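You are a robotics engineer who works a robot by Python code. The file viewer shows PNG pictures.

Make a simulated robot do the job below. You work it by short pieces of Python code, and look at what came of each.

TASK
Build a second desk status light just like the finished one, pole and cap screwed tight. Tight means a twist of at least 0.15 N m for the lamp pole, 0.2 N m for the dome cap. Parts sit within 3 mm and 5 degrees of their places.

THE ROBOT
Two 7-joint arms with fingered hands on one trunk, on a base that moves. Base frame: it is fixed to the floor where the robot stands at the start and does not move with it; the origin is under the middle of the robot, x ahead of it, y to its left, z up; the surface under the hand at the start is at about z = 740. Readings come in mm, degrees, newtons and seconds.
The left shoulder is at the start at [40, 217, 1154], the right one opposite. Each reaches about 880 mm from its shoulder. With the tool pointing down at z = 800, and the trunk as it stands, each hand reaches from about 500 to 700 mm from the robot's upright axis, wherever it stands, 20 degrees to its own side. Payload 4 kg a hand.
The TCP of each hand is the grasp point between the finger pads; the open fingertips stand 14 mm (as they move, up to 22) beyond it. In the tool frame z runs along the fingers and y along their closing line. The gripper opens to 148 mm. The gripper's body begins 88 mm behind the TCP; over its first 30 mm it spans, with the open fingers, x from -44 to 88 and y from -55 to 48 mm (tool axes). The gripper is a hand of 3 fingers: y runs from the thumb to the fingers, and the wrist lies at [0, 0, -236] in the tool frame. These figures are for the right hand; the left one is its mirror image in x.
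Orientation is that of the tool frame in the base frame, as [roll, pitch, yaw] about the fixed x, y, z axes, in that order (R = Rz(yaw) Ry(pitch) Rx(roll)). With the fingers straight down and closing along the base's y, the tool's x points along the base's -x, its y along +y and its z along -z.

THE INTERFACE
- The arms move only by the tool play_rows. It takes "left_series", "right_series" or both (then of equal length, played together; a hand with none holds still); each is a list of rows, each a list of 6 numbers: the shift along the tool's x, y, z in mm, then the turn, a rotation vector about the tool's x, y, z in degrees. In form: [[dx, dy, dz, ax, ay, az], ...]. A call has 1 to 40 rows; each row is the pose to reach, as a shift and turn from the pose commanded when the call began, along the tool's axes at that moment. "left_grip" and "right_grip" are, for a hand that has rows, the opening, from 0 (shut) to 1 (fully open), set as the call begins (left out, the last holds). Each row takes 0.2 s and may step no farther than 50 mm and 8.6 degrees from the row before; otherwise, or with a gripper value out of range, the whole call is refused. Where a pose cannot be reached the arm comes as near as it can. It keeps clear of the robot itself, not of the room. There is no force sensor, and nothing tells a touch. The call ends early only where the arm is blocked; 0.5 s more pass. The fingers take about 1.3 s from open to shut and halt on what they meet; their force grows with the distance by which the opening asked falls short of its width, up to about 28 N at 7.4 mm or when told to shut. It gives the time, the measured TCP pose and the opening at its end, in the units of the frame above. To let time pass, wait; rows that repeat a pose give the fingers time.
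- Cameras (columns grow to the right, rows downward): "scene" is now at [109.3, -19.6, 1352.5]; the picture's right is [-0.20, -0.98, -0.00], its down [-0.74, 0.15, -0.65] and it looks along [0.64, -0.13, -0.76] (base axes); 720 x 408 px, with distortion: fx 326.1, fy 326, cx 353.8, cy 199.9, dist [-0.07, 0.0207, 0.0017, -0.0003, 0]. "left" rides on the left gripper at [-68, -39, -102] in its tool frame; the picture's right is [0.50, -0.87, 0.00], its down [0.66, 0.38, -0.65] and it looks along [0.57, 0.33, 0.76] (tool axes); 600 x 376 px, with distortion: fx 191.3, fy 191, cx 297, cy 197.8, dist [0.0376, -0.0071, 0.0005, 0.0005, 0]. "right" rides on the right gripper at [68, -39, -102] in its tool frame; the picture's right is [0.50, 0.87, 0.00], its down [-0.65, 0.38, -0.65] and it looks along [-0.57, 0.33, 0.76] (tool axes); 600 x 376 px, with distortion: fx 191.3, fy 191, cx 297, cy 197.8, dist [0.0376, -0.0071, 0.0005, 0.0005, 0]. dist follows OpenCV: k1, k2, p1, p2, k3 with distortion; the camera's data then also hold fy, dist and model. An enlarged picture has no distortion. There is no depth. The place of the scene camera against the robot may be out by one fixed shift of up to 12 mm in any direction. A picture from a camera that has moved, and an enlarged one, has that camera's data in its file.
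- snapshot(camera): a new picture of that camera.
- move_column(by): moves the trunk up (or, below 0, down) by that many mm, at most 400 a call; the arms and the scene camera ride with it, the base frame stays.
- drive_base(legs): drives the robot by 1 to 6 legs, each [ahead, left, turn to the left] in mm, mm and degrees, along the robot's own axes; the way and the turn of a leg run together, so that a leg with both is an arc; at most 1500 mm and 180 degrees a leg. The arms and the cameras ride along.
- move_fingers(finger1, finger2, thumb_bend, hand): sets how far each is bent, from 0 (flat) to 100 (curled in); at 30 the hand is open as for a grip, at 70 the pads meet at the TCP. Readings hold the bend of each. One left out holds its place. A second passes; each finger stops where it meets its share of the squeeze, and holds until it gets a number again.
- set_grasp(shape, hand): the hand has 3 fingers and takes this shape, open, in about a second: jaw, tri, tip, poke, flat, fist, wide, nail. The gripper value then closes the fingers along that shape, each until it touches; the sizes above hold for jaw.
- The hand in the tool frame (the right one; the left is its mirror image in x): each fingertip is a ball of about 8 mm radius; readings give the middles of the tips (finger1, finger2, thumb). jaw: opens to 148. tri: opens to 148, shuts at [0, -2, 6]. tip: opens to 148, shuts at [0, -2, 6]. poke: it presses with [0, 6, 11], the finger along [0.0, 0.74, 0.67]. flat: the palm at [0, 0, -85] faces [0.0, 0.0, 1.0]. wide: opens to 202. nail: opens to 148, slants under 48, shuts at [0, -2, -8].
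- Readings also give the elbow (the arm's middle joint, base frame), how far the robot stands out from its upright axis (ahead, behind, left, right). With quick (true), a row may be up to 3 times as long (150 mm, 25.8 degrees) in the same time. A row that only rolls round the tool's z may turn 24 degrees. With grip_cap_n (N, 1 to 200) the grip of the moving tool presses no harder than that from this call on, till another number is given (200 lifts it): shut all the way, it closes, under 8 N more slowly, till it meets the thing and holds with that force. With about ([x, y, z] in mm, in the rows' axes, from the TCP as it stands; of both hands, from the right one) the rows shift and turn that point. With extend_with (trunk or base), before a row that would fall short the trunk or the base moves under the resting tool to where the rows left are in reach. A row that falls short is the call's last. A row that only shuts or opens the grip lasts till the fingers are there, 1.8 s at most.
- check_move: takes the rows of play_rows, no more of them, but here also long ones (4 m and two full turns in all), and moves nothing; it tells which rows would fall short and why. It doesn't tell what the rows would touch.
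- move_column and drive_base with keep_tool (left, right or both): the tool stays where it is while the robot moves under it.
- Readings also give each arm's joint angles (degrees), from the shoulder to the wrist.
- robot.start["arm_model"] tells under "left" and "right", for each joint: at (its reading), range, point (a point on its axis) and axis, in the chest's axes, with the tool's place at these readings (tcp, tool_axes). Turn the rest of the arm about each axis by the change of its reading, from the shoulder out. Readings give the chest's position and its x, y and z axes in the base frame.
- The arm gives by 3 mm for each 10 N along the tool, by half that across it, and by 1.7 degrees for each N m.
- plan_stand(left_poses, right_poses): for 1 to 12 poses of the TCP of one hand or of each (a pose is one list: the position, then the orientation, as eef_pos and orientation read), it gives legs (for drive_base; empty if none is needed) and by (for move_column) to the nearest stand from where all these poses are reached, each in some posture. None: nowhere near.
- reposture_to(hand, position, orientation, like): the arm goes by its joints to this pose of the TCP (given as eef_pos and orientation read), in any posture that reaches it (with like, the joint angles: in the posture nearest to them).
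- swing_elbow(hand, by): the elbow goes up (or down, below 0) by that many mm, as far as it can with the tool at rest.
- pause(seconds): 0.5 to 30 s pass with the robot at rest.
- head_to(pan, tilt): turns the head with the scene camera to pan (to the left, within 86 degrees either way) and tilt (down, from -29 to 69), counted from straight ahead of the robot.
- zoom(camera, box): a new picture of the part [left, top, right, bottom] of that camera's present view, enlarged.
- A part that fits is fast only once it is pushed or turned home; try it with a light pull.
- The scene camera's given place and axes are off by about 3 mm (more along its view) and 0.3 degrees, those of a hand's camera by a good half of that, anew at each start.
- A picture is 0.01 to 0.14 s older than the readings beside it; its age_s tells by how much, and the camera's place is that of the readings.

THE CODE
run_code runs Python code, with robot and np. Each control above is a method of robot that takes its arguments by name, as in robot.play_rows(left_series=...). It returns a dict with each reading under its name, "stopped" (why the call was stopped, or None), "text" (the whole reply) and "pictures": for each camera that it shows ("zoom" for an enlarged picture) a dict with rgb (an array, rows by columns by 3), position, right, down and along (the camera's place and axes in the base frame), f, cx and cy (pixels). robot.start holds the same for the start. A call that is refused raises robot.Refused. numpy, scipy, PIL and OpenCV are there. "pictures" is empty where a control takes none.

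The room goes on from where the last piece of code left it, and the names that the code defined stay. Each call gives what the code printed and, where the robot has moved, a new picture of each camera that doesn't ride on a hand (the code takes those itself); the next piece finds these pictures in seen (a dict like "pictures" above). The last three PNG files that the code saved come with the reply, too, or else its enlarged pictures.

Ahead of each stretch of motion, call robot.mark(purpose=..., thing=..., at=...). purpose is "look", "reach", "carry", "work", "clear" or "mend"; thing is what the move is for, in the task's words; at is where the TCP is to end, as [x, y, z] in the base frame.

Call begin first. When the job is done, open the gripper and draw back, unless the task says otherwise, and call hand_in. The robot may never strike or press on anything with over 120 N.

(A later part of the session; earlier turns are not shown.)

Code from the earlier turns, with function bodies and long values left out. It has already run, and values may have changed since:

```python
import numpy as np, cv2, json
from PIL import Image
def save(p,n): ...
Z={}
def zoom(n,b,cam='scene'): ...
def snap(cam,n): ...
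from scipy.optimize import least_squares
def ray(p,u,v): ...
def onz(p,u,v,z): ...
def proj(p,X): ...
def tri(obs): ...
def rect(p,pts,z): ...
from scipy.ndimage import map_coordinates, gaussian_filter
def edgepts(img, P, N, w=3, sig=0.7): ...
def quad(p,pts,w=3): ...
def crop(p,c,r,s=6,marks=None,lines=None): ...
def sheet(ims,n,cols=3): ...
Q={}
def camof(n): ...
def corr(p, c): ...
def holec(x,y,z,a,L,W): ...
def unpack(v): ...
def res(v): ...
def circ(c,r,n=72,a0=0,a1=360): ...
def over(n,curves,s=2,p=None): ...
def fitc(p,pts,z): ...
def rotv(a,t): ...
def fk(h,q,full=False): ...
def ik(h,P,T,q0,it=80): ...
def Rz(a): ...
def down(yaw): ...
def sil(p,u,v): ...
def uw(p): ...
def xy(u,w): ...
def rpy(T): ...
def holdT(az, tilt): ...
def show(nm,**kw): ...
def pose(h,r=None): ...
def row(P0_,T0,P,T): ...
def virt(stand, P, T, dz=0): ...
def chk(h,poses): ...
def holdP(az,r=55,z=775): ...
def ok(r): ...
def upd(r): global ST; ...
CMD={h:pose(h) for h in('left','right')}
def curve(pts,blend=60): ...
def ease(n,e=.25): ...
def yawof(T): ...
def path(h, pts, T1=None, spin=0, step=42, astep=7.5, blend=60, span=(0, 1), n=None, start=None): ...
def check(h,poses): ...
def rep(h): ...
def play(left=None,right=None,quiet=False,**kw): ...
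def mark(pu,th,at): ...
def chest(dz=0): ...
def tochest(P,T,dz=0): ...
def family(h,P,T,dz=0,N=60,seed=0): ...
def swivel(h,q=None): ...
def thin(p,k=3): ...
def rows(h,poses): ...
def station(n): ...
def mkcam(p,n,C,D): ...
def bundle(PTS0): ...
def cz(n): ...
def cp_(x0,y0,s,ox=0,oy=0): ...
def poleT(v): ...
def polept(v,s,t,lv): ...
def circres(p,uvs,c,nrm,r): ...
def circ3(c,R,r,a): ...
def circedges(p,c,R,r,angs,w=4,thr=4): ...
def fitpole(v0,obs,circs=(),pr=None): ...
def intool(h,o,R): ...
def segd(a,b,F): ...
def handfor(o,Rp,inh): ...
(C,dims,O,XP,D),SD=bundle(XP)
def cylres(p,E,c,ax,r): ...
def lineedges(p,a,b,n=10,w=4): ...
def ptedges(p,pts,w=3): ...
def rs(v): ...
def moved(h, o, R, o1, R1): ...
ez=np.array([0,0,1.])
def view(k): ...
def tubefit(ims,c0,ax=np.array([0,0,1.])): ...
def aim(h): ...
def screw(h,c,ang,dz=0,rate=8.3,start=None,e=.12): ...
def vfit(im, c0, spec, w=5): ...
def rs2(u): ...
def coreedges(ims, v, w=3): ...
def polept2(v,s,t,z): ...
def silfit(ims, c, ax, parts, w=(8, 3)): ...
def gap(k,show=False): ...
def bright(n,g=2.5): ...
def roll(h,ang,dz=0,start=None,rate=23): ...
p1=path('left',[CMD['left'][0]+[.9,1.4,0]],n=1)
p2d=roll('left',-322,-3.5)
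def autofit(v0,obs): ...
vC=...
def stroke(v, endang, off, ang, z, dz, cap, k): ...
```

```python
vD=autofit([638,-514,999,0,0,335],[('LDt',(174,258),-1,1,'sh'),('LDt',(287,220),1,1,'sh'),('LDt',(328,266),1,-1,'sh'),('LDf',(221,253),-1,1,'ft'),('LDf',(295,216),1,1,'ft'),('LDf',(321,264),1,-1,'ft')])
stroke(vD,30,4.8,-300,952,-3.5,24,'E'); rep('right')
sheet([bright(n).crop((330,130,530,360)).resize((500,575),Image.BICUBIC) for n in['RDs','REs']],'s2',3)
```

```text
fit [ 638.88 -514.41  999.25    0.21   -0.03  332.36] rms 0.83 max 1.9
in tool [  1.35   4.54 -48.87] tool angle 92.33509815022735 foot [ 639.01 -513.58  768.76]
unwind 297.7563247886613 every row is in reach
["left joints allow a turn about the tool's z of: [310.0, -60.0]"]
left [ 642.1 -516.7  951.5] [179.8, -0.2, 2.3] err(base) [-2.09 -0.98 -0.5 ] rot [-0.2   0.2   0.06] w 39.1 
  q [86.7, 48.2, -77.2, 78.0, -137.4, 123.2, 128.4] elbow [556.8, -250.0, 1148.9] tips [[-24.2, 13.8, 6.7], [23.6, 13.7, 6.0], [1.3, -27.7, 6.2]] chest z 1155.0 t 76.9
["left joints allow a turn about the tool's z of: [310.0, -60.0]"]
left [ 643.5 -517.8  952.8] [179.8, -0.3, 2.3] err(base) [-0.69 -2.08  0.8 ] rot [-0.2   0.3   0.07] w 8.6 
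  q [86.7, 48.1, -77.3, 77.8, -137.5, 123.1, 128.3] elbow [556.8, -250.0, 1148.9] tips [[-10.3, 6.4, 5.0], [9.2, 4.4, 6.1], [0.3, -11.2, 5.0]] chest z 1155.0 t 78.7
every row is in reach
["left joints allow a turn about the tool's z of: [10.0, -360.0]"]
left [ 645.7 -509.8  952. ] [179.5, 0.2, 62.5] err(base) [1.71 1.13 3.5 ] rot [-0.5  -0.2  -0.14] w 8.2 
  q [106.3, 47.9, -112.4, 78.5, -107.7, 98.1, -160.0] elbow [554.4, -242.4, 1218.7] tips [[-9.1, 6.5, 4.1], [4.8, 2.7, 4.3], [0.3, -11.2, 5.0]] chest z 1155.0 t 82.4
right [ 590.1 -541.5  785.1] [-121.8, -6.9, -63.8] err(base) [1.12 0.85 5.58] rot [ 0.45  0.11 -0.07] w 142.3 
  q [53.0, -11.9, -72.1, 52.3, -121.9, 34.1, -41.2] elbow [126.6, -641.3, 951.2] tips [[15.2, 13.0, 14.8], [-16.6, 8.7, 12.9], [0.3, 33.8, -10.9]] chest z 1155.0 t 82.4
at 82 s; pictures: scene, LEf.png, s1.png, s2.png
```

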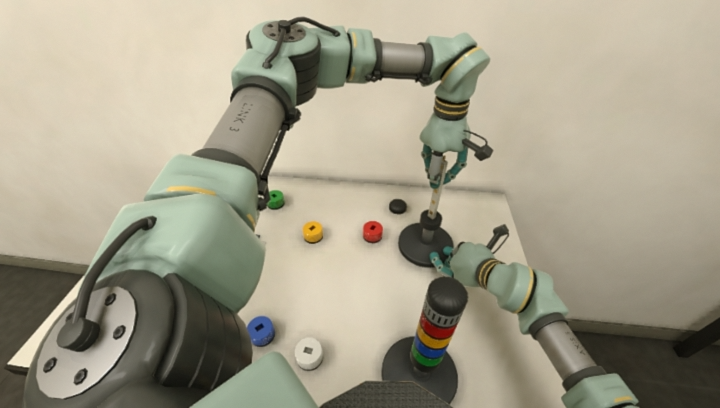

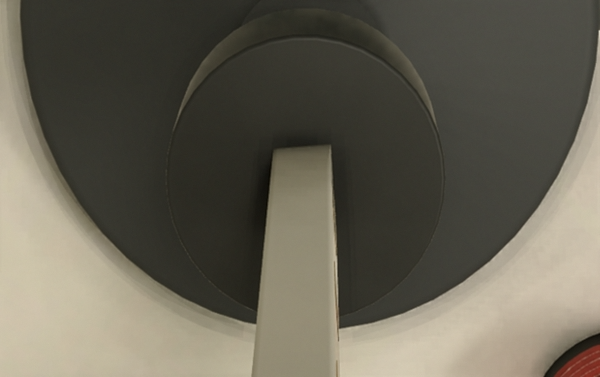

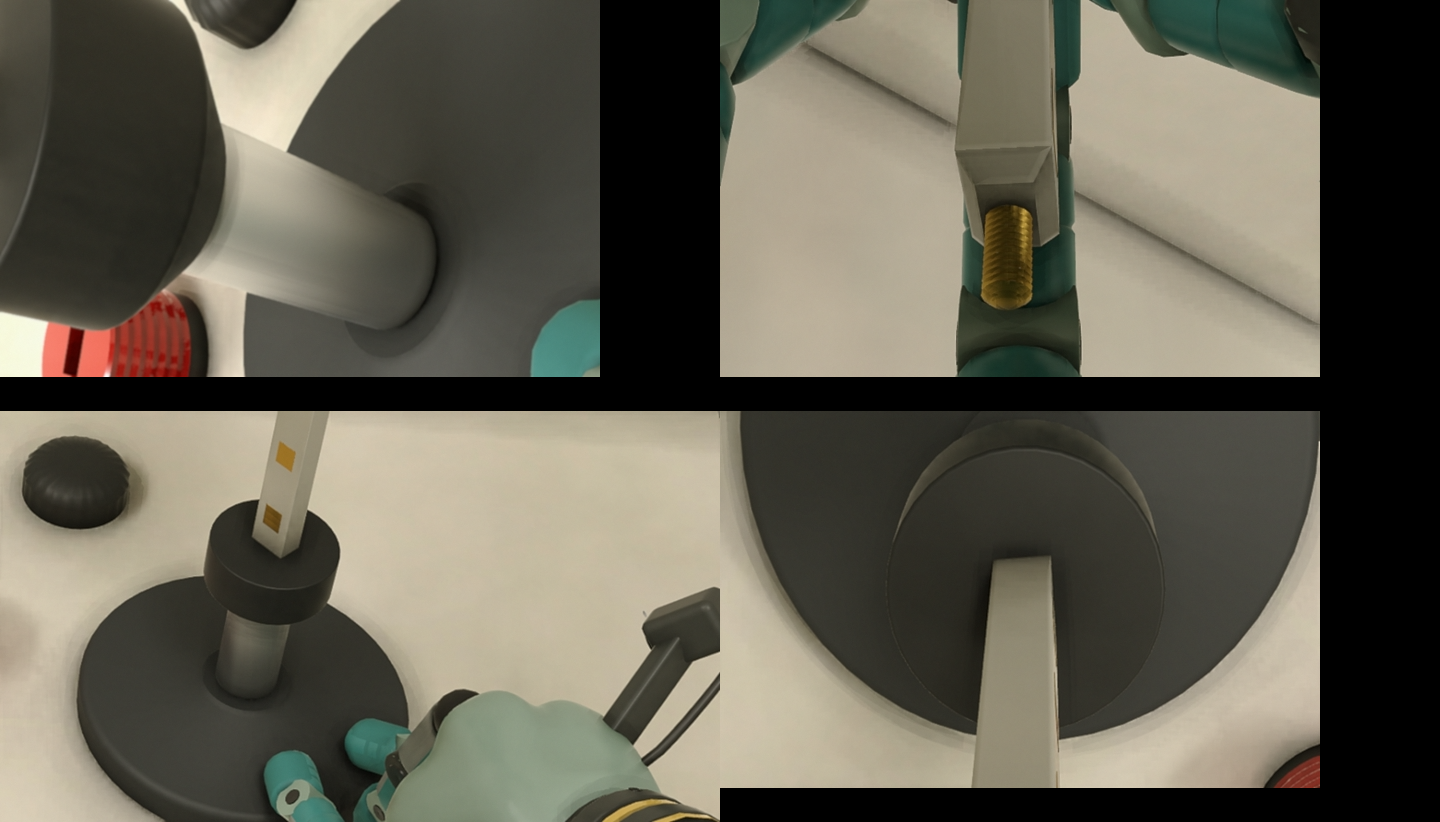

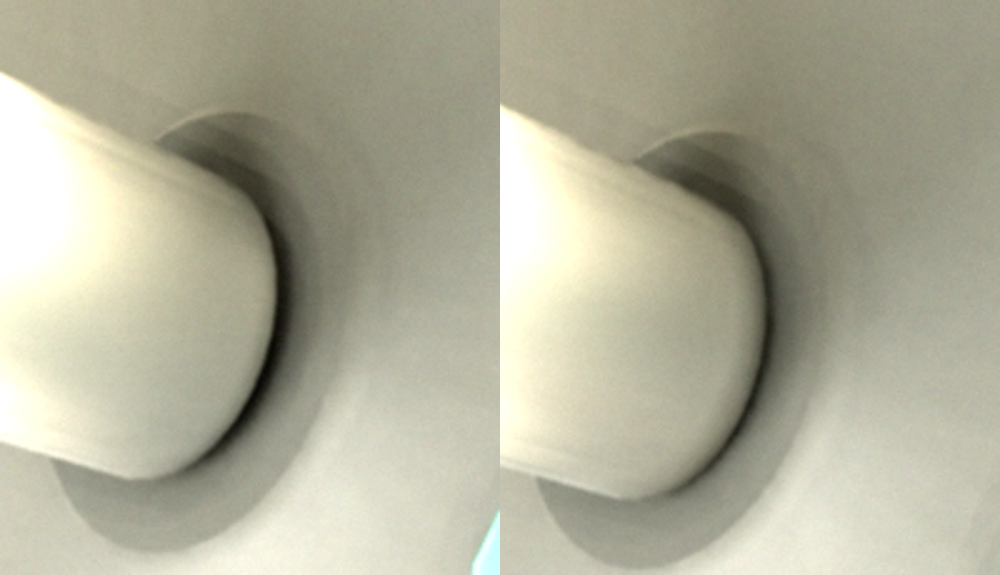

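```python
vE=autofit([639,-514,998,0,0,32],[('LEt',(235,152),1,-1,'sh'),('LEt',(331,146),1,1,'sh'),('LEt',(339,235),-1,1,'sh'),('LEt',(255,185),1,-1,'top'),('LEt',(314,182),1,1,'top'),('LEf',(273,149),1,-1,'ft'),('LEf',(331,145),1,1,'ft')])
zoom('LEb',[216,20,376,140],'left'); zoom('REb',[225,50,385,215],'right')
def polar(n,c,rs=np.arange(20,70,.2),zf=lambda r:np.interp(r,[18,66,70],[761.5,752.5,749])):
    a=np.radians(np.arange(0,360,.25)); A_,R_=np.meshgrid(a,rs); X=np.c_[c[0]+(R_*np.cos(A_)).ravel(),c[1]+(R_*np.sin(A_)).ravel(),zf(R_).ravel()]
    uv=proj(cz(n),X); return map_coordinates(Z[n]['rgb'].astype(float).mean(2),[uv[:,1],uv[:,0]],order=1).reshape(A_.shape)
def enh(n):
    g=Z[n]['rgb'].astype(float).mean(2); h=gaussian_filter(g,1.5)-gaussian_filter(g,10); return Image.fromarray(np.clip(128+h*50,0,255).astype(np.uint8)).convert('RGB')
sheet([enh('LEb'),enh('REb'),enh('LEf'),enh('REs')],'s1',2)
```

```text
fit [ 638.72 -514.24  997.28    0.23   -0.23   37.09] rms 0.68 max 1.6
in tool [ -7.32  -3.75 -45.29] tool angle 25.41645257332746 foot [ 639.66 -513.31  766.78]
at 82 s; pictures: LEb.png, REb.png, s1.png
```

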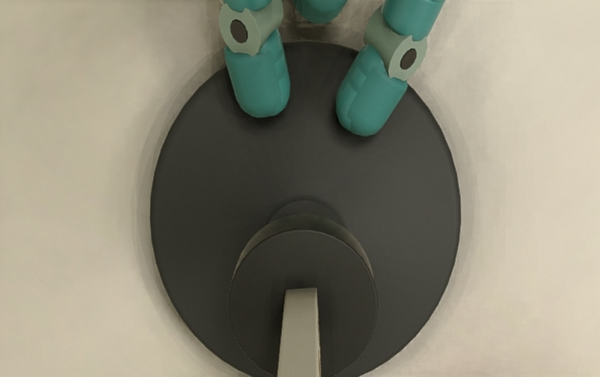

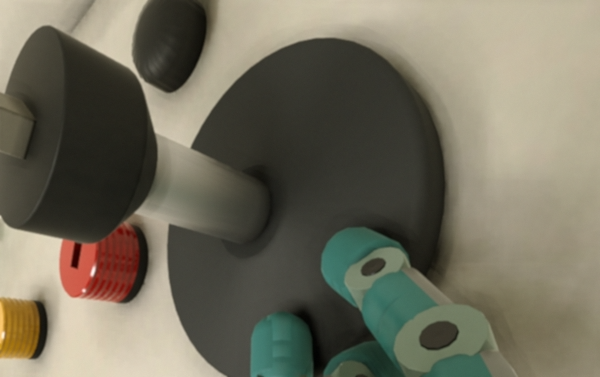

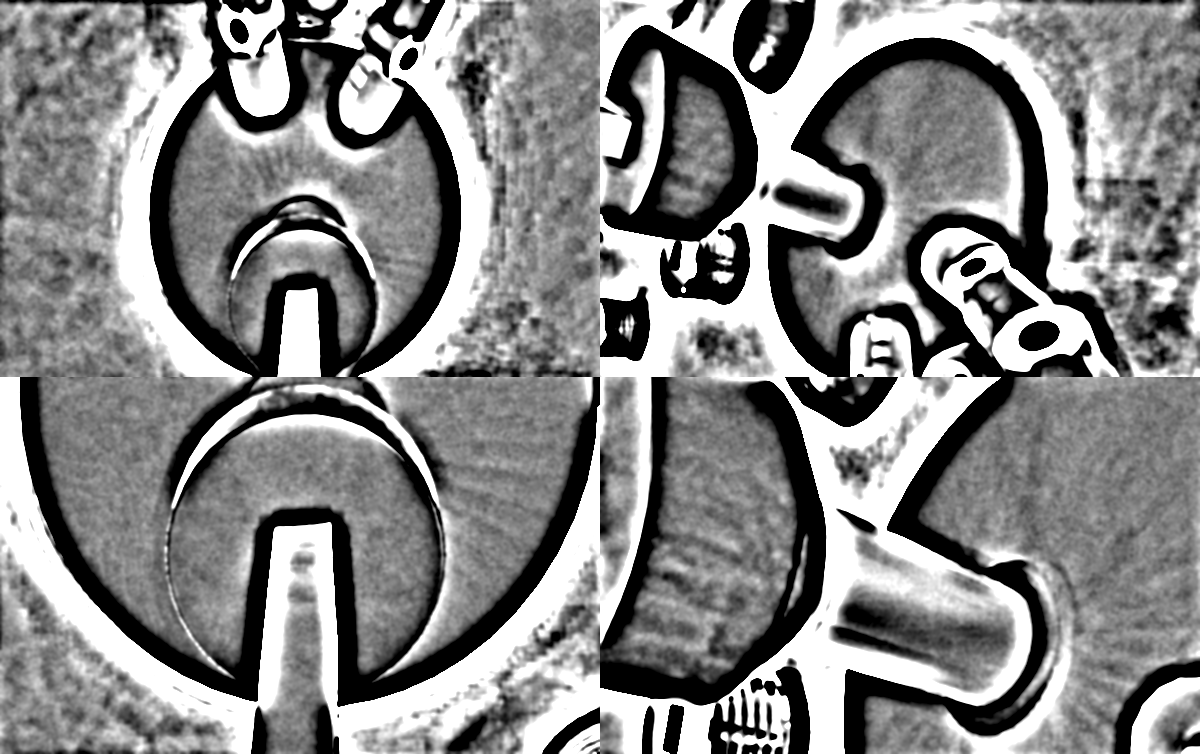

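```python
from scipy.ndimage import gaussian_filter1d
def basec(n,c0):
    # base centre from its far rim and the tube's sides, in one right-camera picture
    p=cz(n); c=np.array(c0,float)
    for w in (20,6,2.5):
        d=p['position'][:2]-c; az=np.degrees(np.arctan2(d[1],d[0]))
        E=circedges(p,np.r_[c,750.5],np.eye(3),68.7,az+np.r_[100:260:3],w,6)
        c=least_squares(lambda u:circres(p,E,np.r_[u,750.5],ez,68.7),c,loss='cauchy').x
    return c
def prof(n,c):
    P=polar(n,c,np.arange(22,48,.25)); h=gaussian_filter1d(P,1.5,axis=1)-gaussian_filter1d(P,14,axis=1)
    bad=(gaussian_filter((P>95)|(P<25),0)*1.0); bad=gaussian_filter(bad,(6,16))>.01; h[bad]=np.nan; h[np.abs(h)>3]=np.nan
    cnt=np.sum(~np.isnan(h),0); o=np.nansum(h,0)/np.maximum(cnt,1); o[cnt<35]=np.nan; return o
def shift(a,b,rng=200):
    out=[]
    for s in range(-rng,rng+1):
        bb=np.roll(b,-s); m=~np.isnan(a)&~np.isnan(bb); out.append(np.corrcoef(a[m],bb[m])[0,1] if m.sum()>120 else 0)
    out=np.array(out); i=np.argmax(out); j=np.argmax(np.where(np.abs(np.arange(len(out))-i)>8,out,-1)); return (i-rng)*.25,round(out[i],2),(j-rng)*.25,round(out[j],2)
PR={}
for k,c0 in [(8,(641,-519.5)),(9,(641.7,-521.8)),('A',(642,-521)),('C',(639,-518)),('D',(637.5,-516)),('E',(637,-515))]:
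    n=f'R{k}s'; c=basec(n,c0); PR[k]=prof(n,c); print(k,c,np.sum(~np.isnan(PR[k])))
ks=list(PR)
for a_,b_ in zip(ks,ks[1:]): print(a_,b_,shift(PR[a_],PR[b_]))
```

```text
8 [ 646.74 -512.41] 826
9 [ 645.15 -517.76] 830
A [ 643.78 -514.64] 849
C [ 642.8  -511.76] 791
D [ 643.47 -508.93] 761
E [ 645.04 -506.67] 757
8 9 (np.float64(-0.5), np.float64(0.61), np.float64(5.25), np.float64(0.41))
9 A (np.float64(0.0), np.float64(0.75), np.float64(-12.5), np.float64(0.37))
A C (np.float64(2.0), np.float64(0.72), np.float64(-4.0), np.float64(0.47))
C D (np.float64(1.25), np.float64(0.77), np.float64(-12.0), np.float64(0.48))
D E (np.float64(0.0), np.float64(0.73), np.float64(13.0), np.float64(0.42))
at 82 s; pictures: none, as the robot has not moved
```

```python
stroke(vE,150,5.0,-200,951,-3,200,'F'); rep('right')
cE=basec('REs',(645,-507)); cF=basec('RFs',cE); PR['F']=prof('RFs',cF); print(cE,cF,shift(PR['E'],PR['F'],400))
sheet([bright(n).crop((330,130,530,360)).resize((500,575),Image.BICUBIC) for n in['REs','RFs']],'s2',3)
```

```text
unwind 304.7223566584227 every row is in reach
["left joints allow a turn about the tool's z of: [320.0, -50.0]"]
left [ 635.  -516.2  952.1] [180.0, -0.2, 6.8] err(base) [-1.2   0.09  1.1 ] rot [-0.    0.2   0.29] w 40.7 
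  q [87.6, 48.3, -79.0, 79.6, -135.7, 122.3, 135.2] elbow [559.2, -250.6, 1147.8] tips [[-23.6, 13.9, 5.9], [23.6, 14.4, 4.9], [0.9, -28.0, 6.1]] chest z 1155.0 t 87.2
["left joints allow a turn about the tool's z of: [320.0, -50.0]"]
left [ 632.7 -517.6  950.9] [-179.9, 0.0, 6.8] err(base) [-3.5  -1.31 -0.1 ] rot [0.1  0.   0.29] w 7.3 
  q [87.4, 48.3, -79.0, 79.7, -135.7, 122.2, 135.3] elbow [556.2, -248.4, 1148.1] tips [[-3.9, 3.2, 4.8], [10.9, 8.6, 4.2], [-0.2, -8.7, 4.5]] chest z 1154.9 t 89.3
every row is in reach
Traceback (most recent call last):
  File "code65", line 2, in <module>
    stroke(vE,150,5.0,-200,951,-3,200,'F'); rep('right')
    ~~~~~~^^^^^^^^^^^^^^^^^^^^^^^^^^^^^^^^
  File "code61", line 11, in stroke
    p2=screw('left',ax,ang,dz,rate=23,e=.15); print(check('left',p2)); play(left=p2)
                                                                       ~~~~^^^^^^^^^
  File "code21", line 39, in play
    r=upd(robot.play_rows(**{h+'_series':rows(h,p[i:i+40]) for h,p in ser.items()},**kw)); LOG.append(r['text'])
          ~~~~~~~~~~~~~~~^^^^^^^^^^^^^^^^^^^^^^^^^^^^^^^^^^^^^^^^^^^^^^^^^^^^^^^^^^^^^^^
Refused: row 4 steps farther than a row can; nothing moved
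at 89 s; pictures: scene
```

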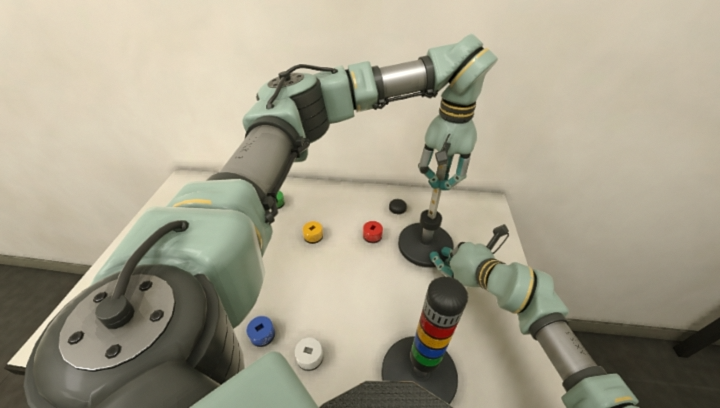

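```python
axp=np.array([639.2,-513.8]); ax=axp-np.array([-1.0,-.5])
p0,T0=CMD['left']; P1=p0+[-1.8,-1.1,0]
p2=path('left',[P1],n=1)+screw('left',ax,-200,-3,rate=15,e=.15,start=(P1,T0))
play(left=p2); k='F'
def after(k,prev):
    view(k); zoom(f'L{k}f',[246,88,346,151],'left'); rep('right')
    sheet([Image.fromarray(Z[n]['rgb']) for n in[f'R{k}s',f'L{k}t',f'S{k}s',f'L{k}f']],'s1',2)
    c=basec(f'R{k}s',(645,-507)); PR[k]=prof(f'R{k}s',c); print('base',c,shift(PR[prev],PR[k],400))
    sheet([bright(n).crop((330,130,530,360)).resize((500,575),Image.BICUBIC) for n in[f'R{prev}s',f'R{k}s']],'s2',3)
after('F','E')
```

```text
["left joints allow a turn about the tool's z of: [110.0, -250.0]"]
left [ 648.5 -511.4  950.1] [-179.9, 0.4, 167.3] err(base) [1.45 0.04 2.1 ] rot [ 0.1  -0.4  -0.21] w 7.5 
  q [101.7, 48.6, -104.5, 77.4, -113.9, 103.5, -57.8] elbow [556.3, -244.8, 1204.2] tips [[-1.6, 2.8, 2.3], [12.1, 6.4, 4.8], [-0.2, -8.4, 3.8]] chest z 1155.0 t 93.1
right [ 589.  -541.2  785.1] [-121.7, -6.9, -63.7] err(base) [0.02 1.15 5.58] rot [ 0.56  0.03 -0.12] w 0.0 
  q [53.1, -11.9, -72.1, 52.3, -121.7, 34.2, -41.3] elbow [126.6, -641.3, 951.2] tips [[12.3, 12.4, 15.8], [-15.9, 8.3, 15.2], [0.3, 33.8, -10.9]] chest z 1155.0 t 93.1
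base [ 641.3  -508.76] (np.float64(1.25), np.float64(0.69), np.float64(-5.25), np.float64(0.38))
at 93 s; pictures: scene, LFf.png, s1.png, s2.png
```

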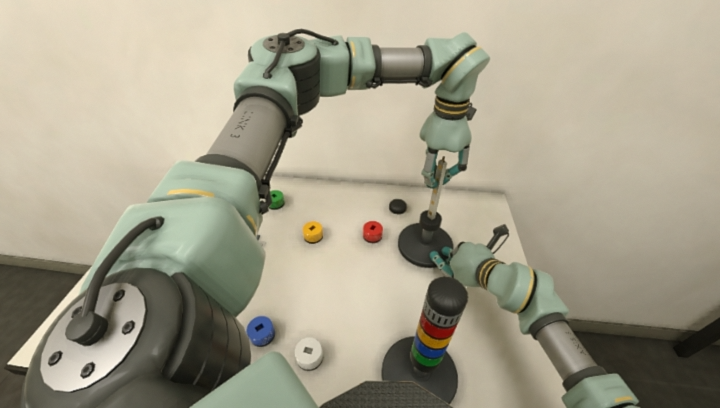

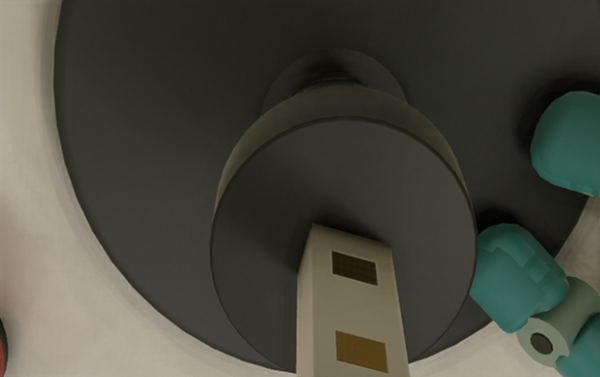

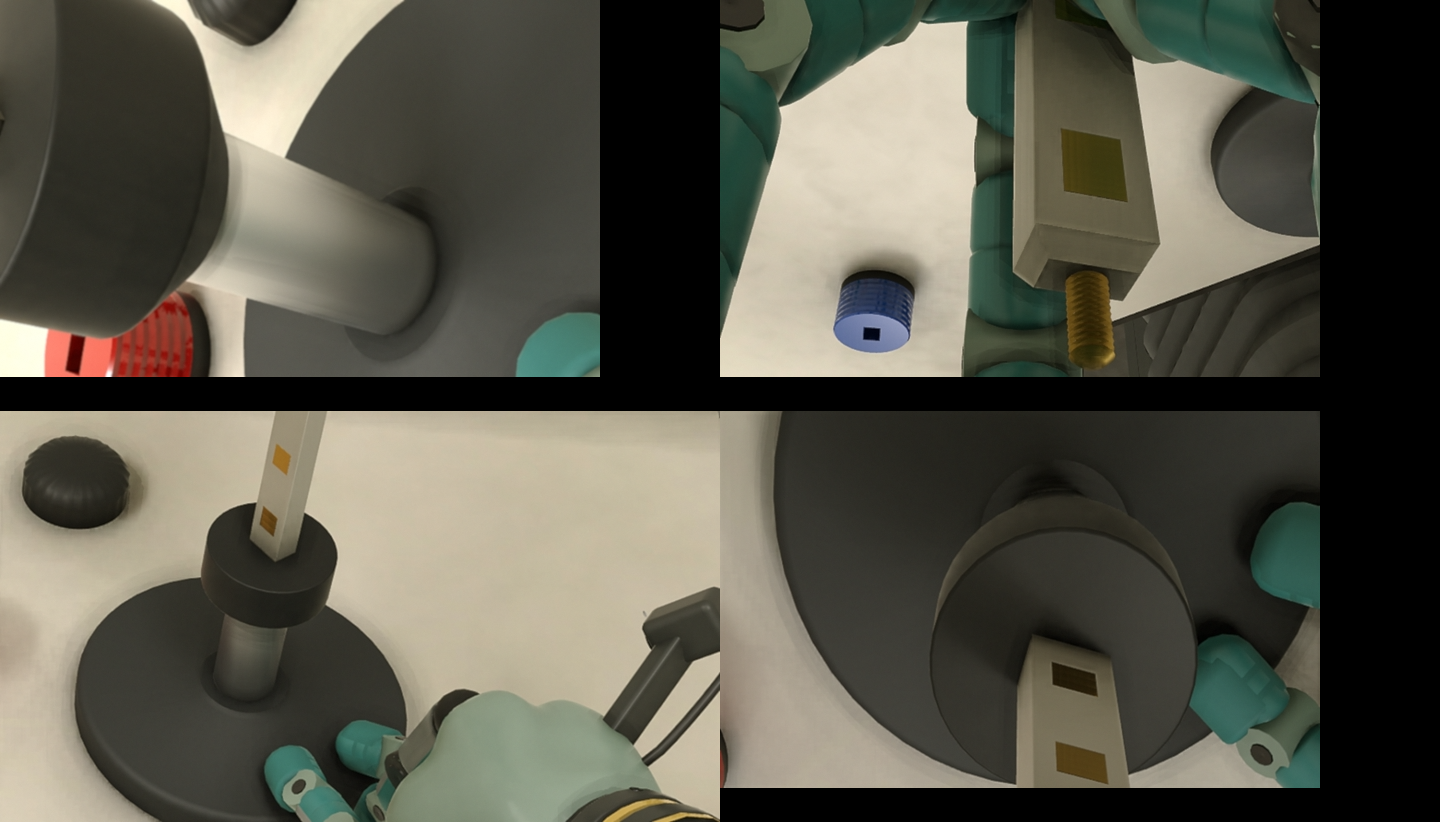

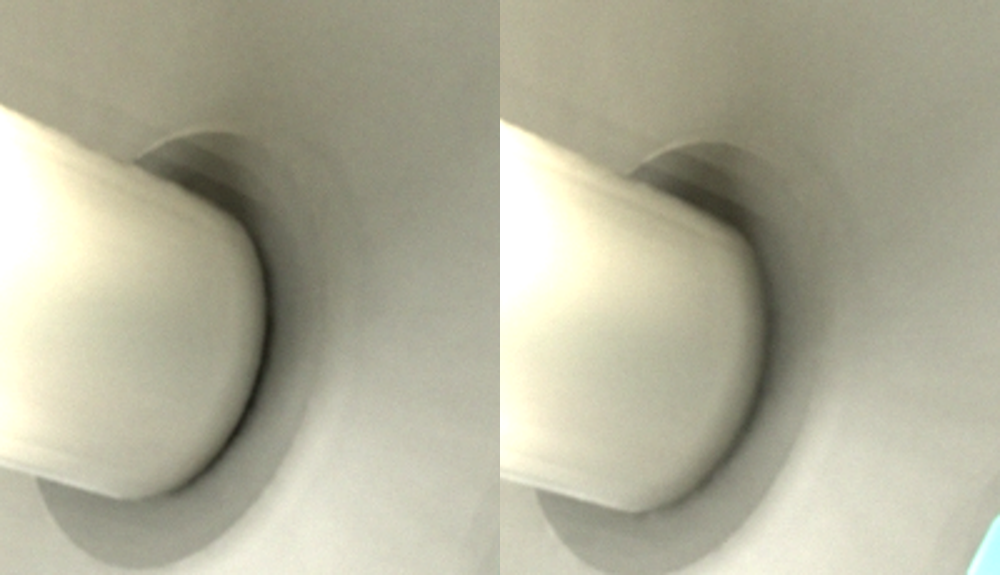

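```python
vF=autofit([639,-514,996,0,0,210],[('LFt',(293,271),-1,-1,'sh'),('LFt',(314,221),-1,1,'sh'),('LFt',(440,244),1,1,'sh'),('LFf',(313,224),-1,1,'ft'),('LFf',(391,245),1,1,'ft'),('LFf',(298,277),-1,-1,'ft')])
ax=vF[:2]-(pose('left')[0]-CMD['left'][0])[:2]*.7
mark('work','lamp pole',CMD['left'][0])
play(left=screw('left',ax,-25,0,rate=6))
after('G','F')
```

```text
fit [ 639.41 -513.21  997.24    0.06    0.12  212.09] rms 0.77 max 1.7
in tool [  8.14  -3.84 -47.19] tool angle 135.20597457198085 foot [ 638.94 -512.97  766.74]
["left joints allow a turn about the tool's z of: [90.0, -280.0]"]
left [ 647.5 -516.2  950.4] [-180.0, 0.3, 142.4] err(base) [ 0.5  -0.94  2.4 ] rot [-0.   -0.3  -0.31] w 7.8 
  q [102.8, 47.5, -106.8, 76.4, -111.8, 102.1, -82.4] elbow [557.9, -251.7, 1208.5] tips [[1.3, 4.0, 3.1], [14.9, 4.6, 5.4], [0.4, -7.2, 3.8]] chest z 1155.0 t 94.7
right [ 588.6 -540.9  784.8] [-121.9, -6.8, -63.8] err(base) [-0.38  1.45  5.28] rot [0.35 0.06 0.01] w 0.0 
  q [53.1, -11.8, -72.2, 52.4, -121.6, 34.3, -41.3] elbow [127.1, -643.5, 947.3] tips [[12.3, 12.4, 15.8], [-14.6, 7.7, 14.7], [0.3, 33.8, -10.9]] chest z 1155.0 t 94.7
base [ 643.04 -510.22] (np.float64(-2.0), np.float64(0.75), np.float64(4.25), np.float64(0.42))
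at 95 s; pictures: scene, LGf.png, s1.png, s2.png
```

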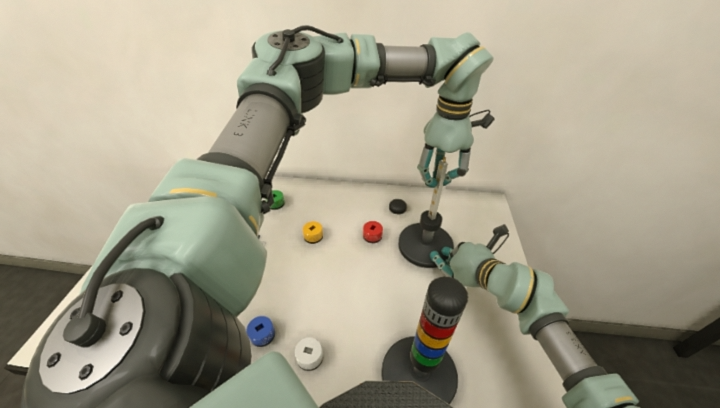

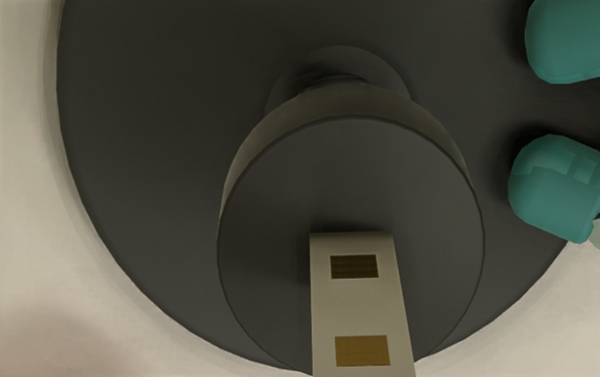

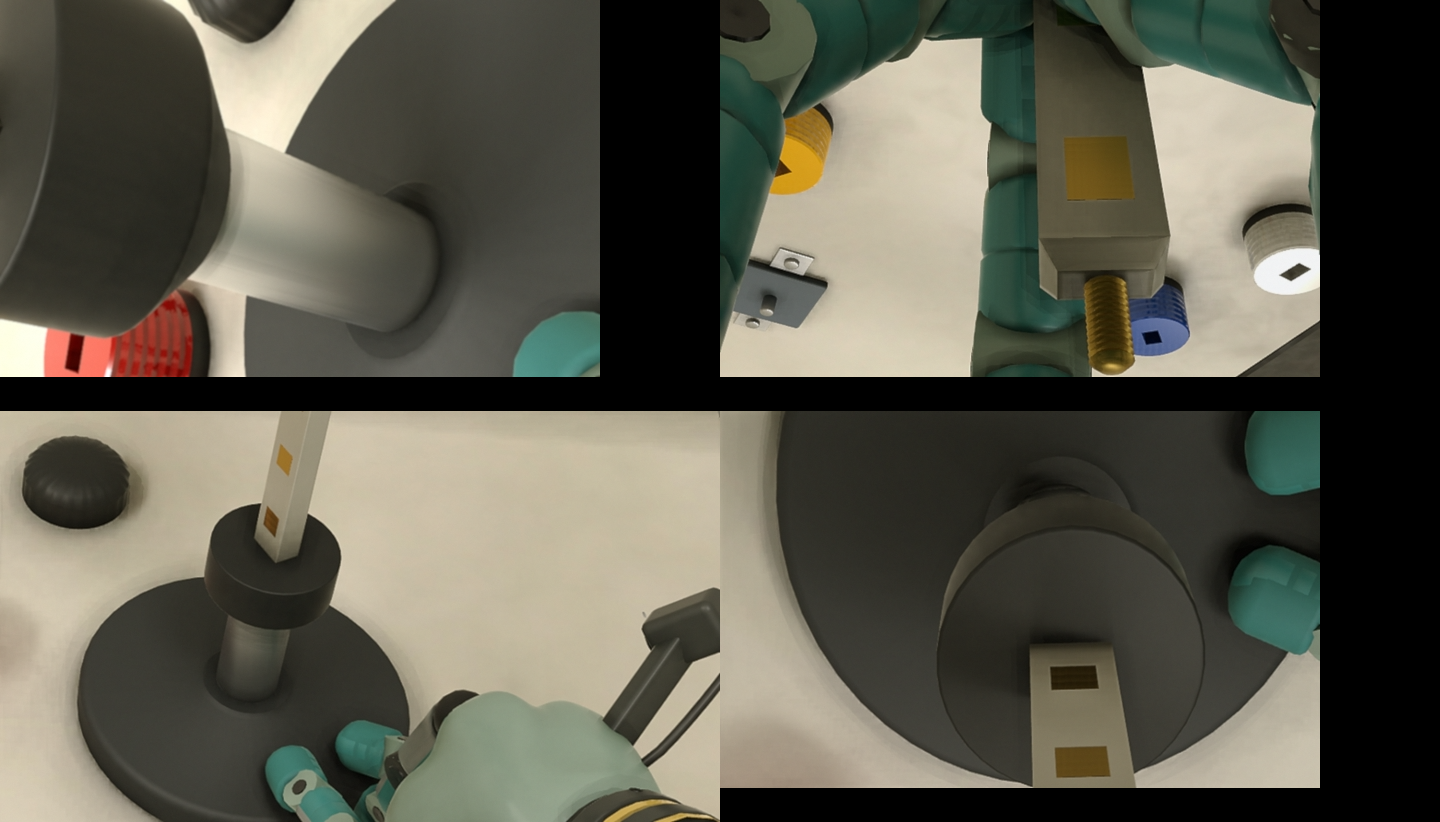

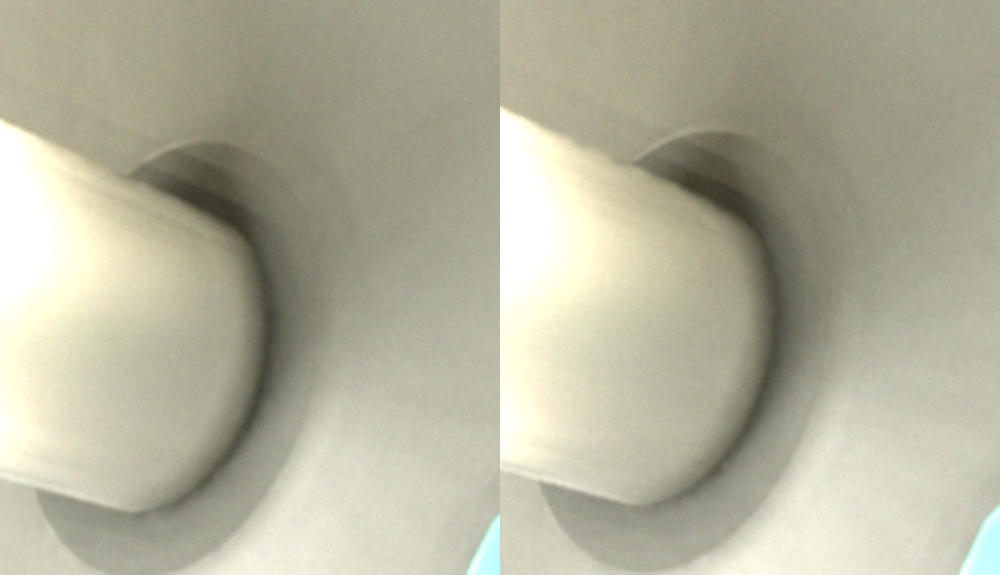

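```python
vG=autofit([639,-514,996,0,0,204],[('LGt',(320,291),-1,-1,'sh'),('LGt',(319,239),-1,1,'sh'),('LGt',(450,236),1,1,'sh'),('LGf',(310,233),-1,1,'ft'),('LGf',(393,232),1,1,'ft')])
BL=np.array([639.3,-514.]); PSI=vG[5]; ZG=766.5
g=np.r_[O['green'][:2],ZG]+[.8,.3,0]
p0,T0=CMD['left']; c0=np.r_[BL+[3,0],955]
pa=[(p0,T0),(p0,T0)]+path('left',[np.r_[BL+[2,0],1062],(740,-250,960),g+[0,0,75],g],down(150),spin=7.6,blend=[28,120,50],span=(.2,.8))
print(len(pa),check('left',pa))
for p,T in pa: print(p.round(),end=' ')
```

```text
fit [ 636.76 -514.34  997.97   -0.01   -0.39  203.94] rms 1.28 max 3.7
in tool [  9.39  -5.08 -47.62] tool angle 118.46284047777844 foot [ 638.32 -514.36  767.47]
22 every row is in reach
[ 647. -515.  948.] [ 647. -515.  948.] [ 646. -515.  958.] [ 646. -515.  976.] [ 644. -515. 1002.] [ 643. -514. 1036.] [ 651. -489. 1052.] [ 664. -453. 1039.] [ 677. -418. 1025.] [ 690. -383. 1011.] [ 703. -348.  998.] [ 716. -313.  983.] [ 729. -279.  966.] [ 742. -246.  948.] [ 755. -215.  927.] [ 767. -185.  903.] [ 778. -156.  879.] [ 789. -129.  851.] [ 794. -116.  820.] [ 796. -113.  794.] [ 796. -113.  776.] [ 796. -113.  766.]
at 95 s; pictures: scene
```

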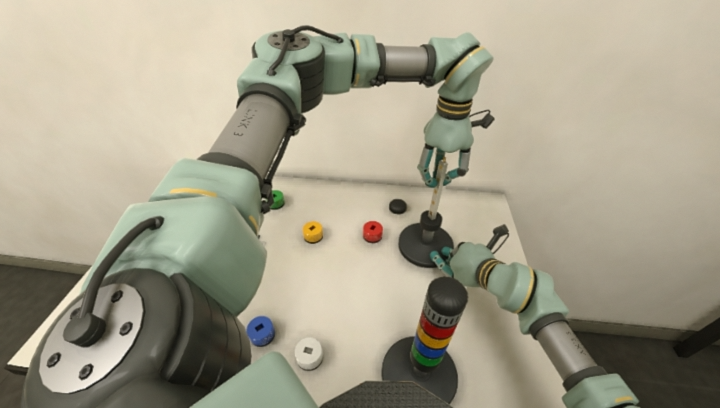

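```python
mark('reach','green module',g)
play(left=pa,left_grip=.55); rep('right')
snap('left','LH'); zoom('LHm',[226,110,366,198],'left')
def holefit(n,c0,a0,z,w=(10,3)):
    p=cz(n); uv=proj(p,holec(c0[0],c0[1],z,a0,15.86,10.84)); q=quad(Z[n],uv,w[0]); q=quad(Z[n],q,w[1]); return q
```

```text
["left joints allow a turn about the tool's z of: [40.0, -300.0]"]
left [ 794.9 -114.1  764.9] [-179.8, 0.1, 149.8] err(base) [-0.96 -1.48 -1.6 ] rot [ 0.2 -0.1  0.2] w 81.2 
  q [76.2, 72.2, -113.9, 38.6, -82.9, 75.8, -131.1] elbow [537.6, -86.5, 1109.7] tips [[-42.4, 23.9, 4.9], [42.0, 24.0, 6.1], [0.1, -48.1, 5.9]] chest z 1155.0 t 100.3
right [ 590.1 -540.6  784.7] [-121.8, -6.8, -63.7] err(base) [1.12 1.75 5.18] rot [ 0.46 -0.02 -0.04] w 0.0 
  q [53.0, -12.0, -72.0, 52.0, -121.2, 34.0, -41.9] elbow [125.7, -639.9, 952.0] tips [[8.0, 8.7, 13.8], [-16.6, 7.2, 15.1], [0.3, 33.8, -10.9]] chest z 1155.0 t 100.3
at 100 s; pictures: scene, LH.png, LHm.png
```

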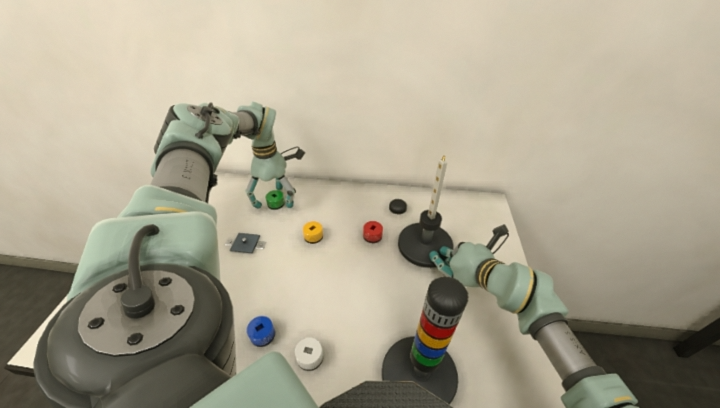

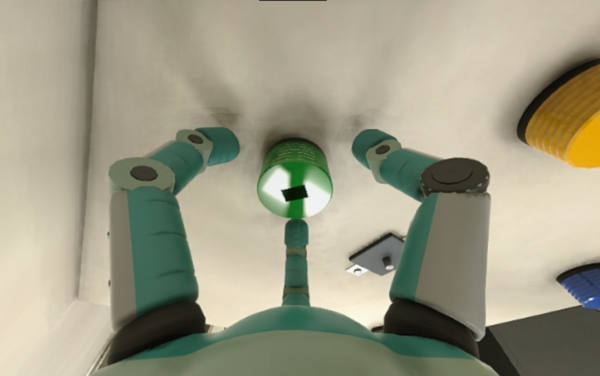

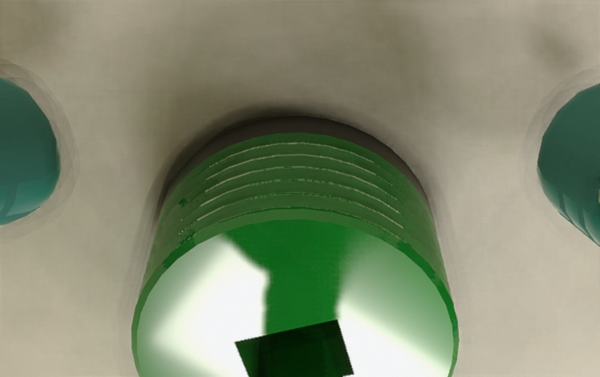

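```python
MB=[216,128,376,228]
zoom('LHm',MB,'left'); zoom('SHt',[385,145,505,213]); zoom('SHs',[385,195,505,263]); zoom('RHw',[0,0,300,188],'right')
def station(n):
    if n in('base1','fw1','fin1'): return 'S1'
    if n in ('Lf','Lg','Lc','Rb','Rp','Rf','Rfin','Rc'): return n[0]+'0'
    if n[0] in 'LRS' and len(n)>1: return n[:2]
    return 'S0'
def darkquad(n,c,rad=70):
    im=Z[n]['rgb'].astype(float); H,W=im.shape[:2]; g=gaussian_filter(im.max(2),1); yy,xx=np.mgrid[:H,:W]; r=np.hypot(xx-c[0],yy-c[1])
    inner=np.median(g[r<8]); outer=np.percentile(g[(r>rad*.85)&(r<rad)],15); m=((g<(inner+outer)/2)&(r<rad)).astype(np.uint8)
    nl,lab=cv2.connectedComponents(m); m=(lab==lab[int(c[1]),int(c[0])]).astype(np.uint8)
    cnt=cv2.convexHull(max(cv2.findContours(m,cv2.RETR_EXTERNAL,cv2.CHAIN_APPROX_NONE)[0],key=len))
    for e in np.arange(1,15,.5):
        ap=cv2.approxPolyDP(cnt,e,True)
        if len(ap)<=4: break
    return quad(Z[n],ap[:,0].astype(float),3)
c=proj(cz('LHm'),[*O['green'][:2],771.6])[0]; Q['green','LHm']=darkquad('LHm',c)
sheet([crop(Z['LHm'],c,80,4,marks=Q['green','LHm']),crop(Z['SHt'],(345,85),50,6),crop(Z['SHs'],(282,130),50,6)],'s1',3)
(C,dims,O,XP,D),SD=bundle(XP); print(C,dims,O,SD[0]['L'],D['LH'],sep='\n')
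```

```text
cost 60.83423296504958 384
{'S': array([ 2.57,  0.49,  0.33,  0.19, -0.07,  0.26]), 'L': array([ 1.44, -0.03, -0.67,  0.05, -0.07,  0.17]), 'R': array([ 0.16, -1.16,  1.62, -0.19,  0.09,  0.13]), 'Ss': array([ 3.36, -1.96,  4.31]), 'G': array([-0.27,  0.01,  0.03])}
[771.69 771.2   15.83  10.83]
{'blue': array([ 408.02, -155.94,  128.84]), 'green': array([ 794.8 , -113.62,   44.94]), 'grey': array([449.62, 133.63,  80.61]), 'red': array([ 672.28, -385.13,  150.45]), 'white': array([ 364.65, -255.08,   76.23]), 'yellow': array([ 670.99, -233.28,  136.15])}
[0.4  0.62 0.74 0.06 0.06 0.06]
[-0.08  0.04 -0.58 -0.02 -0.01 -0.  ]
at 100 s; pictures: SHs.png, RHw.png, s1.png
```

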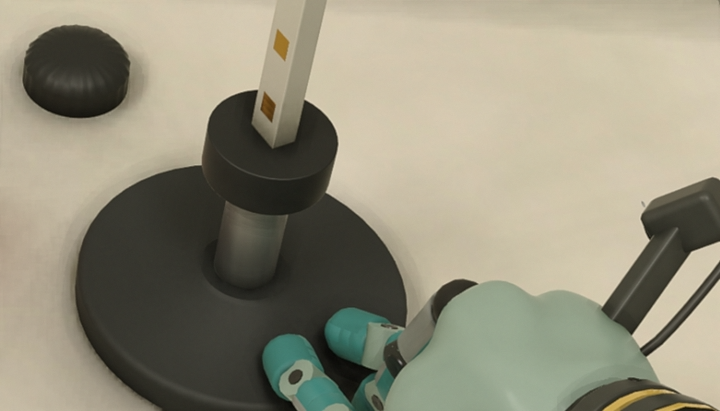

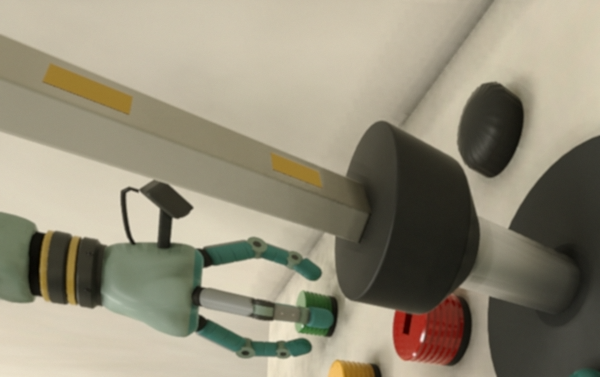

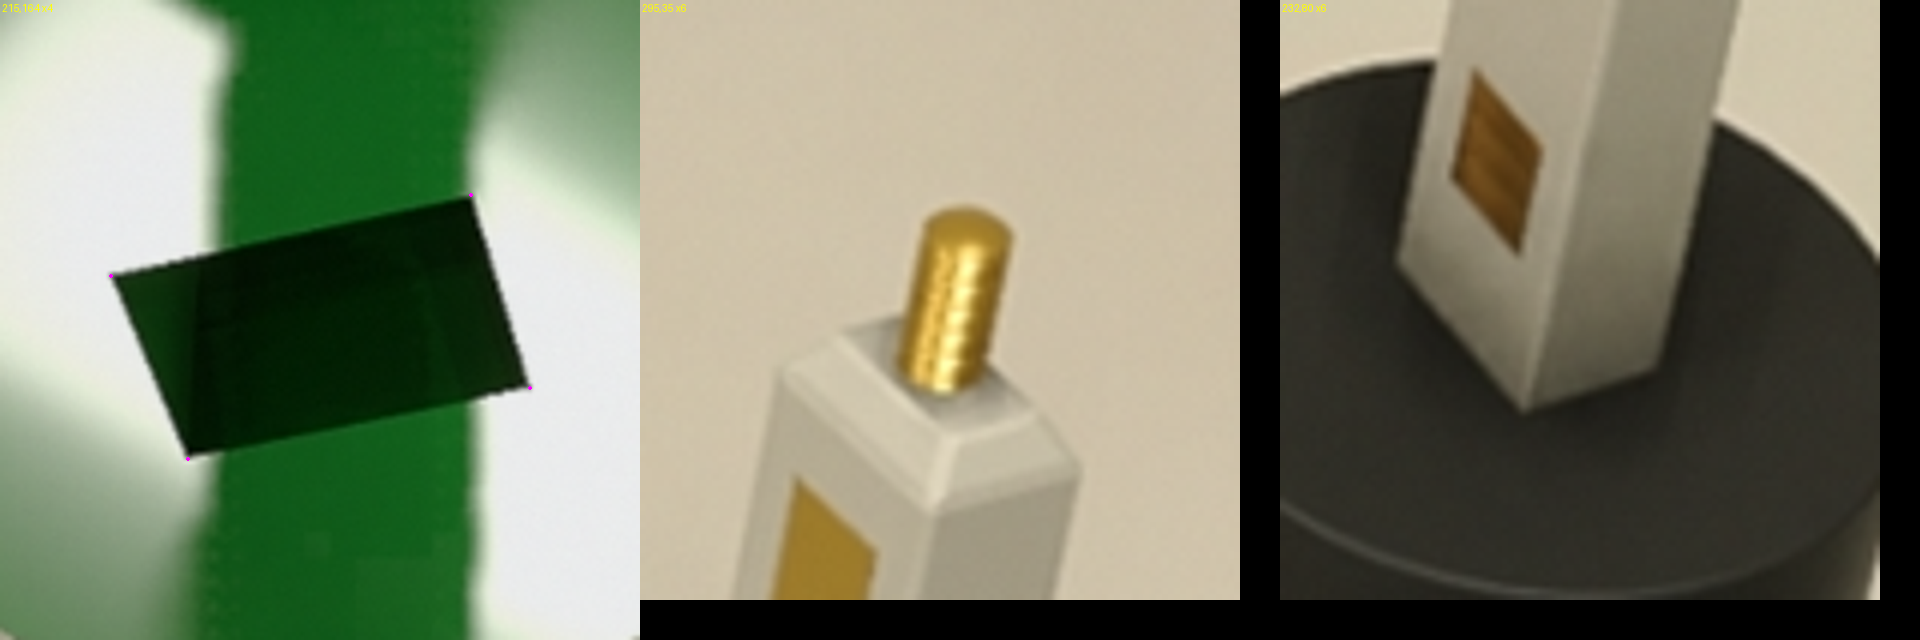

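```python
a=cp_(295,35,6,640,0); b=cp_(232,80,6,1280,0)
obs=[('SHt',a(778,372),-1,1,'sh'),('SHt',a(933,513),1,1,'sh'),('SHt',a(1082,470),1,-1,'sh'),('SHs',b(1397,262),-1,1,'ft'),('SHs',b(1526,413),1,1,'ft'),('SHs',b(1658,369),1,-1,'ft'),
     ('RHw',(359,243),1,1,'ft'),('RHw',(370,210),1,-1,'ft'),('RHw',(366,182),-1,-1,'ft')]
vH=autofit([638,-515,996,0,0,204],obs); PSI=vH[5]
mark('reach','green module',CMD['left'][0])
play(left=[CMD['left']],left_grip=0,grip_cap_n=15)
zoom('LIm',MB,'left')
def modfit(n,c0=None,free=True):
    # pose of a held module's top face in the base frame, from its hole and rim
    p=cz(n); P,T=pose('left'); c=np.array(c0 if c0 is not None else P+[0,0,6.5]); q=darkquad(n,proj(p,c)[0])
    X=np.array([onz(p,*uv,c[2]) for uv in q]); e=X[1]-X[0]; e2=X[2]-X[1]; e=e if np.linalg.norm(e)>np.linalg.norm(e2) else e2
    v=np.r_[X.mean(0),0,0,np.degrees(np.arctan2(e[1],e[0]))%180]; H=holec(0,0,0,0,15.83,10.83)
    idx=np.argmin(((proj(p,v[:3]+H@Rz(v[5]).T)[:,None]-q[None])**2).sum(-1),1); q=q[idx]
    return p,q,v,H
p,q,v,H=modfit('LIm'); print(v)
over('LIm',[circ(v[:3],24),circ(v[:3]-[0,0,27],24.5),circ(v[:3]-[0,0,32],25)]).save('s1.png')
```

```text
fit [ 639.3  -514.99  995.45   -0.08   -0.13  203.57] rms 1.35 max 4.7
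in tool [ -67.58 -425.56 -228.95] tool angle 126.22914542291292 foot [ 639.81 -515.31  764.95]
["left joints allow a turn about the tool's z of: [40.0, -300.0]"]
left [ 795.  -114.3  764.6] [-179.8, 0.2, 149.8] err(base) [-0.86 -1.68 -1.9 ] rot [ 0.2 -0.2  0.2] w 45.5 
  q [76.1, 72.2, -113.9, 38.6, -82.9, 75.7, -131.0] elbow [537.6, -86.5, 1109.7] tips [[-27.2, 15.0, 5.0], [25.8, 14.8, 5.5], [0.1, -29.3, 5.9]] chest z 1155.0 t 102.8
[ 795.31 -113.75  771.1     0.      0.     43.9 ]
at 103 s; pictures: scene, LIm.png, s1.png
```

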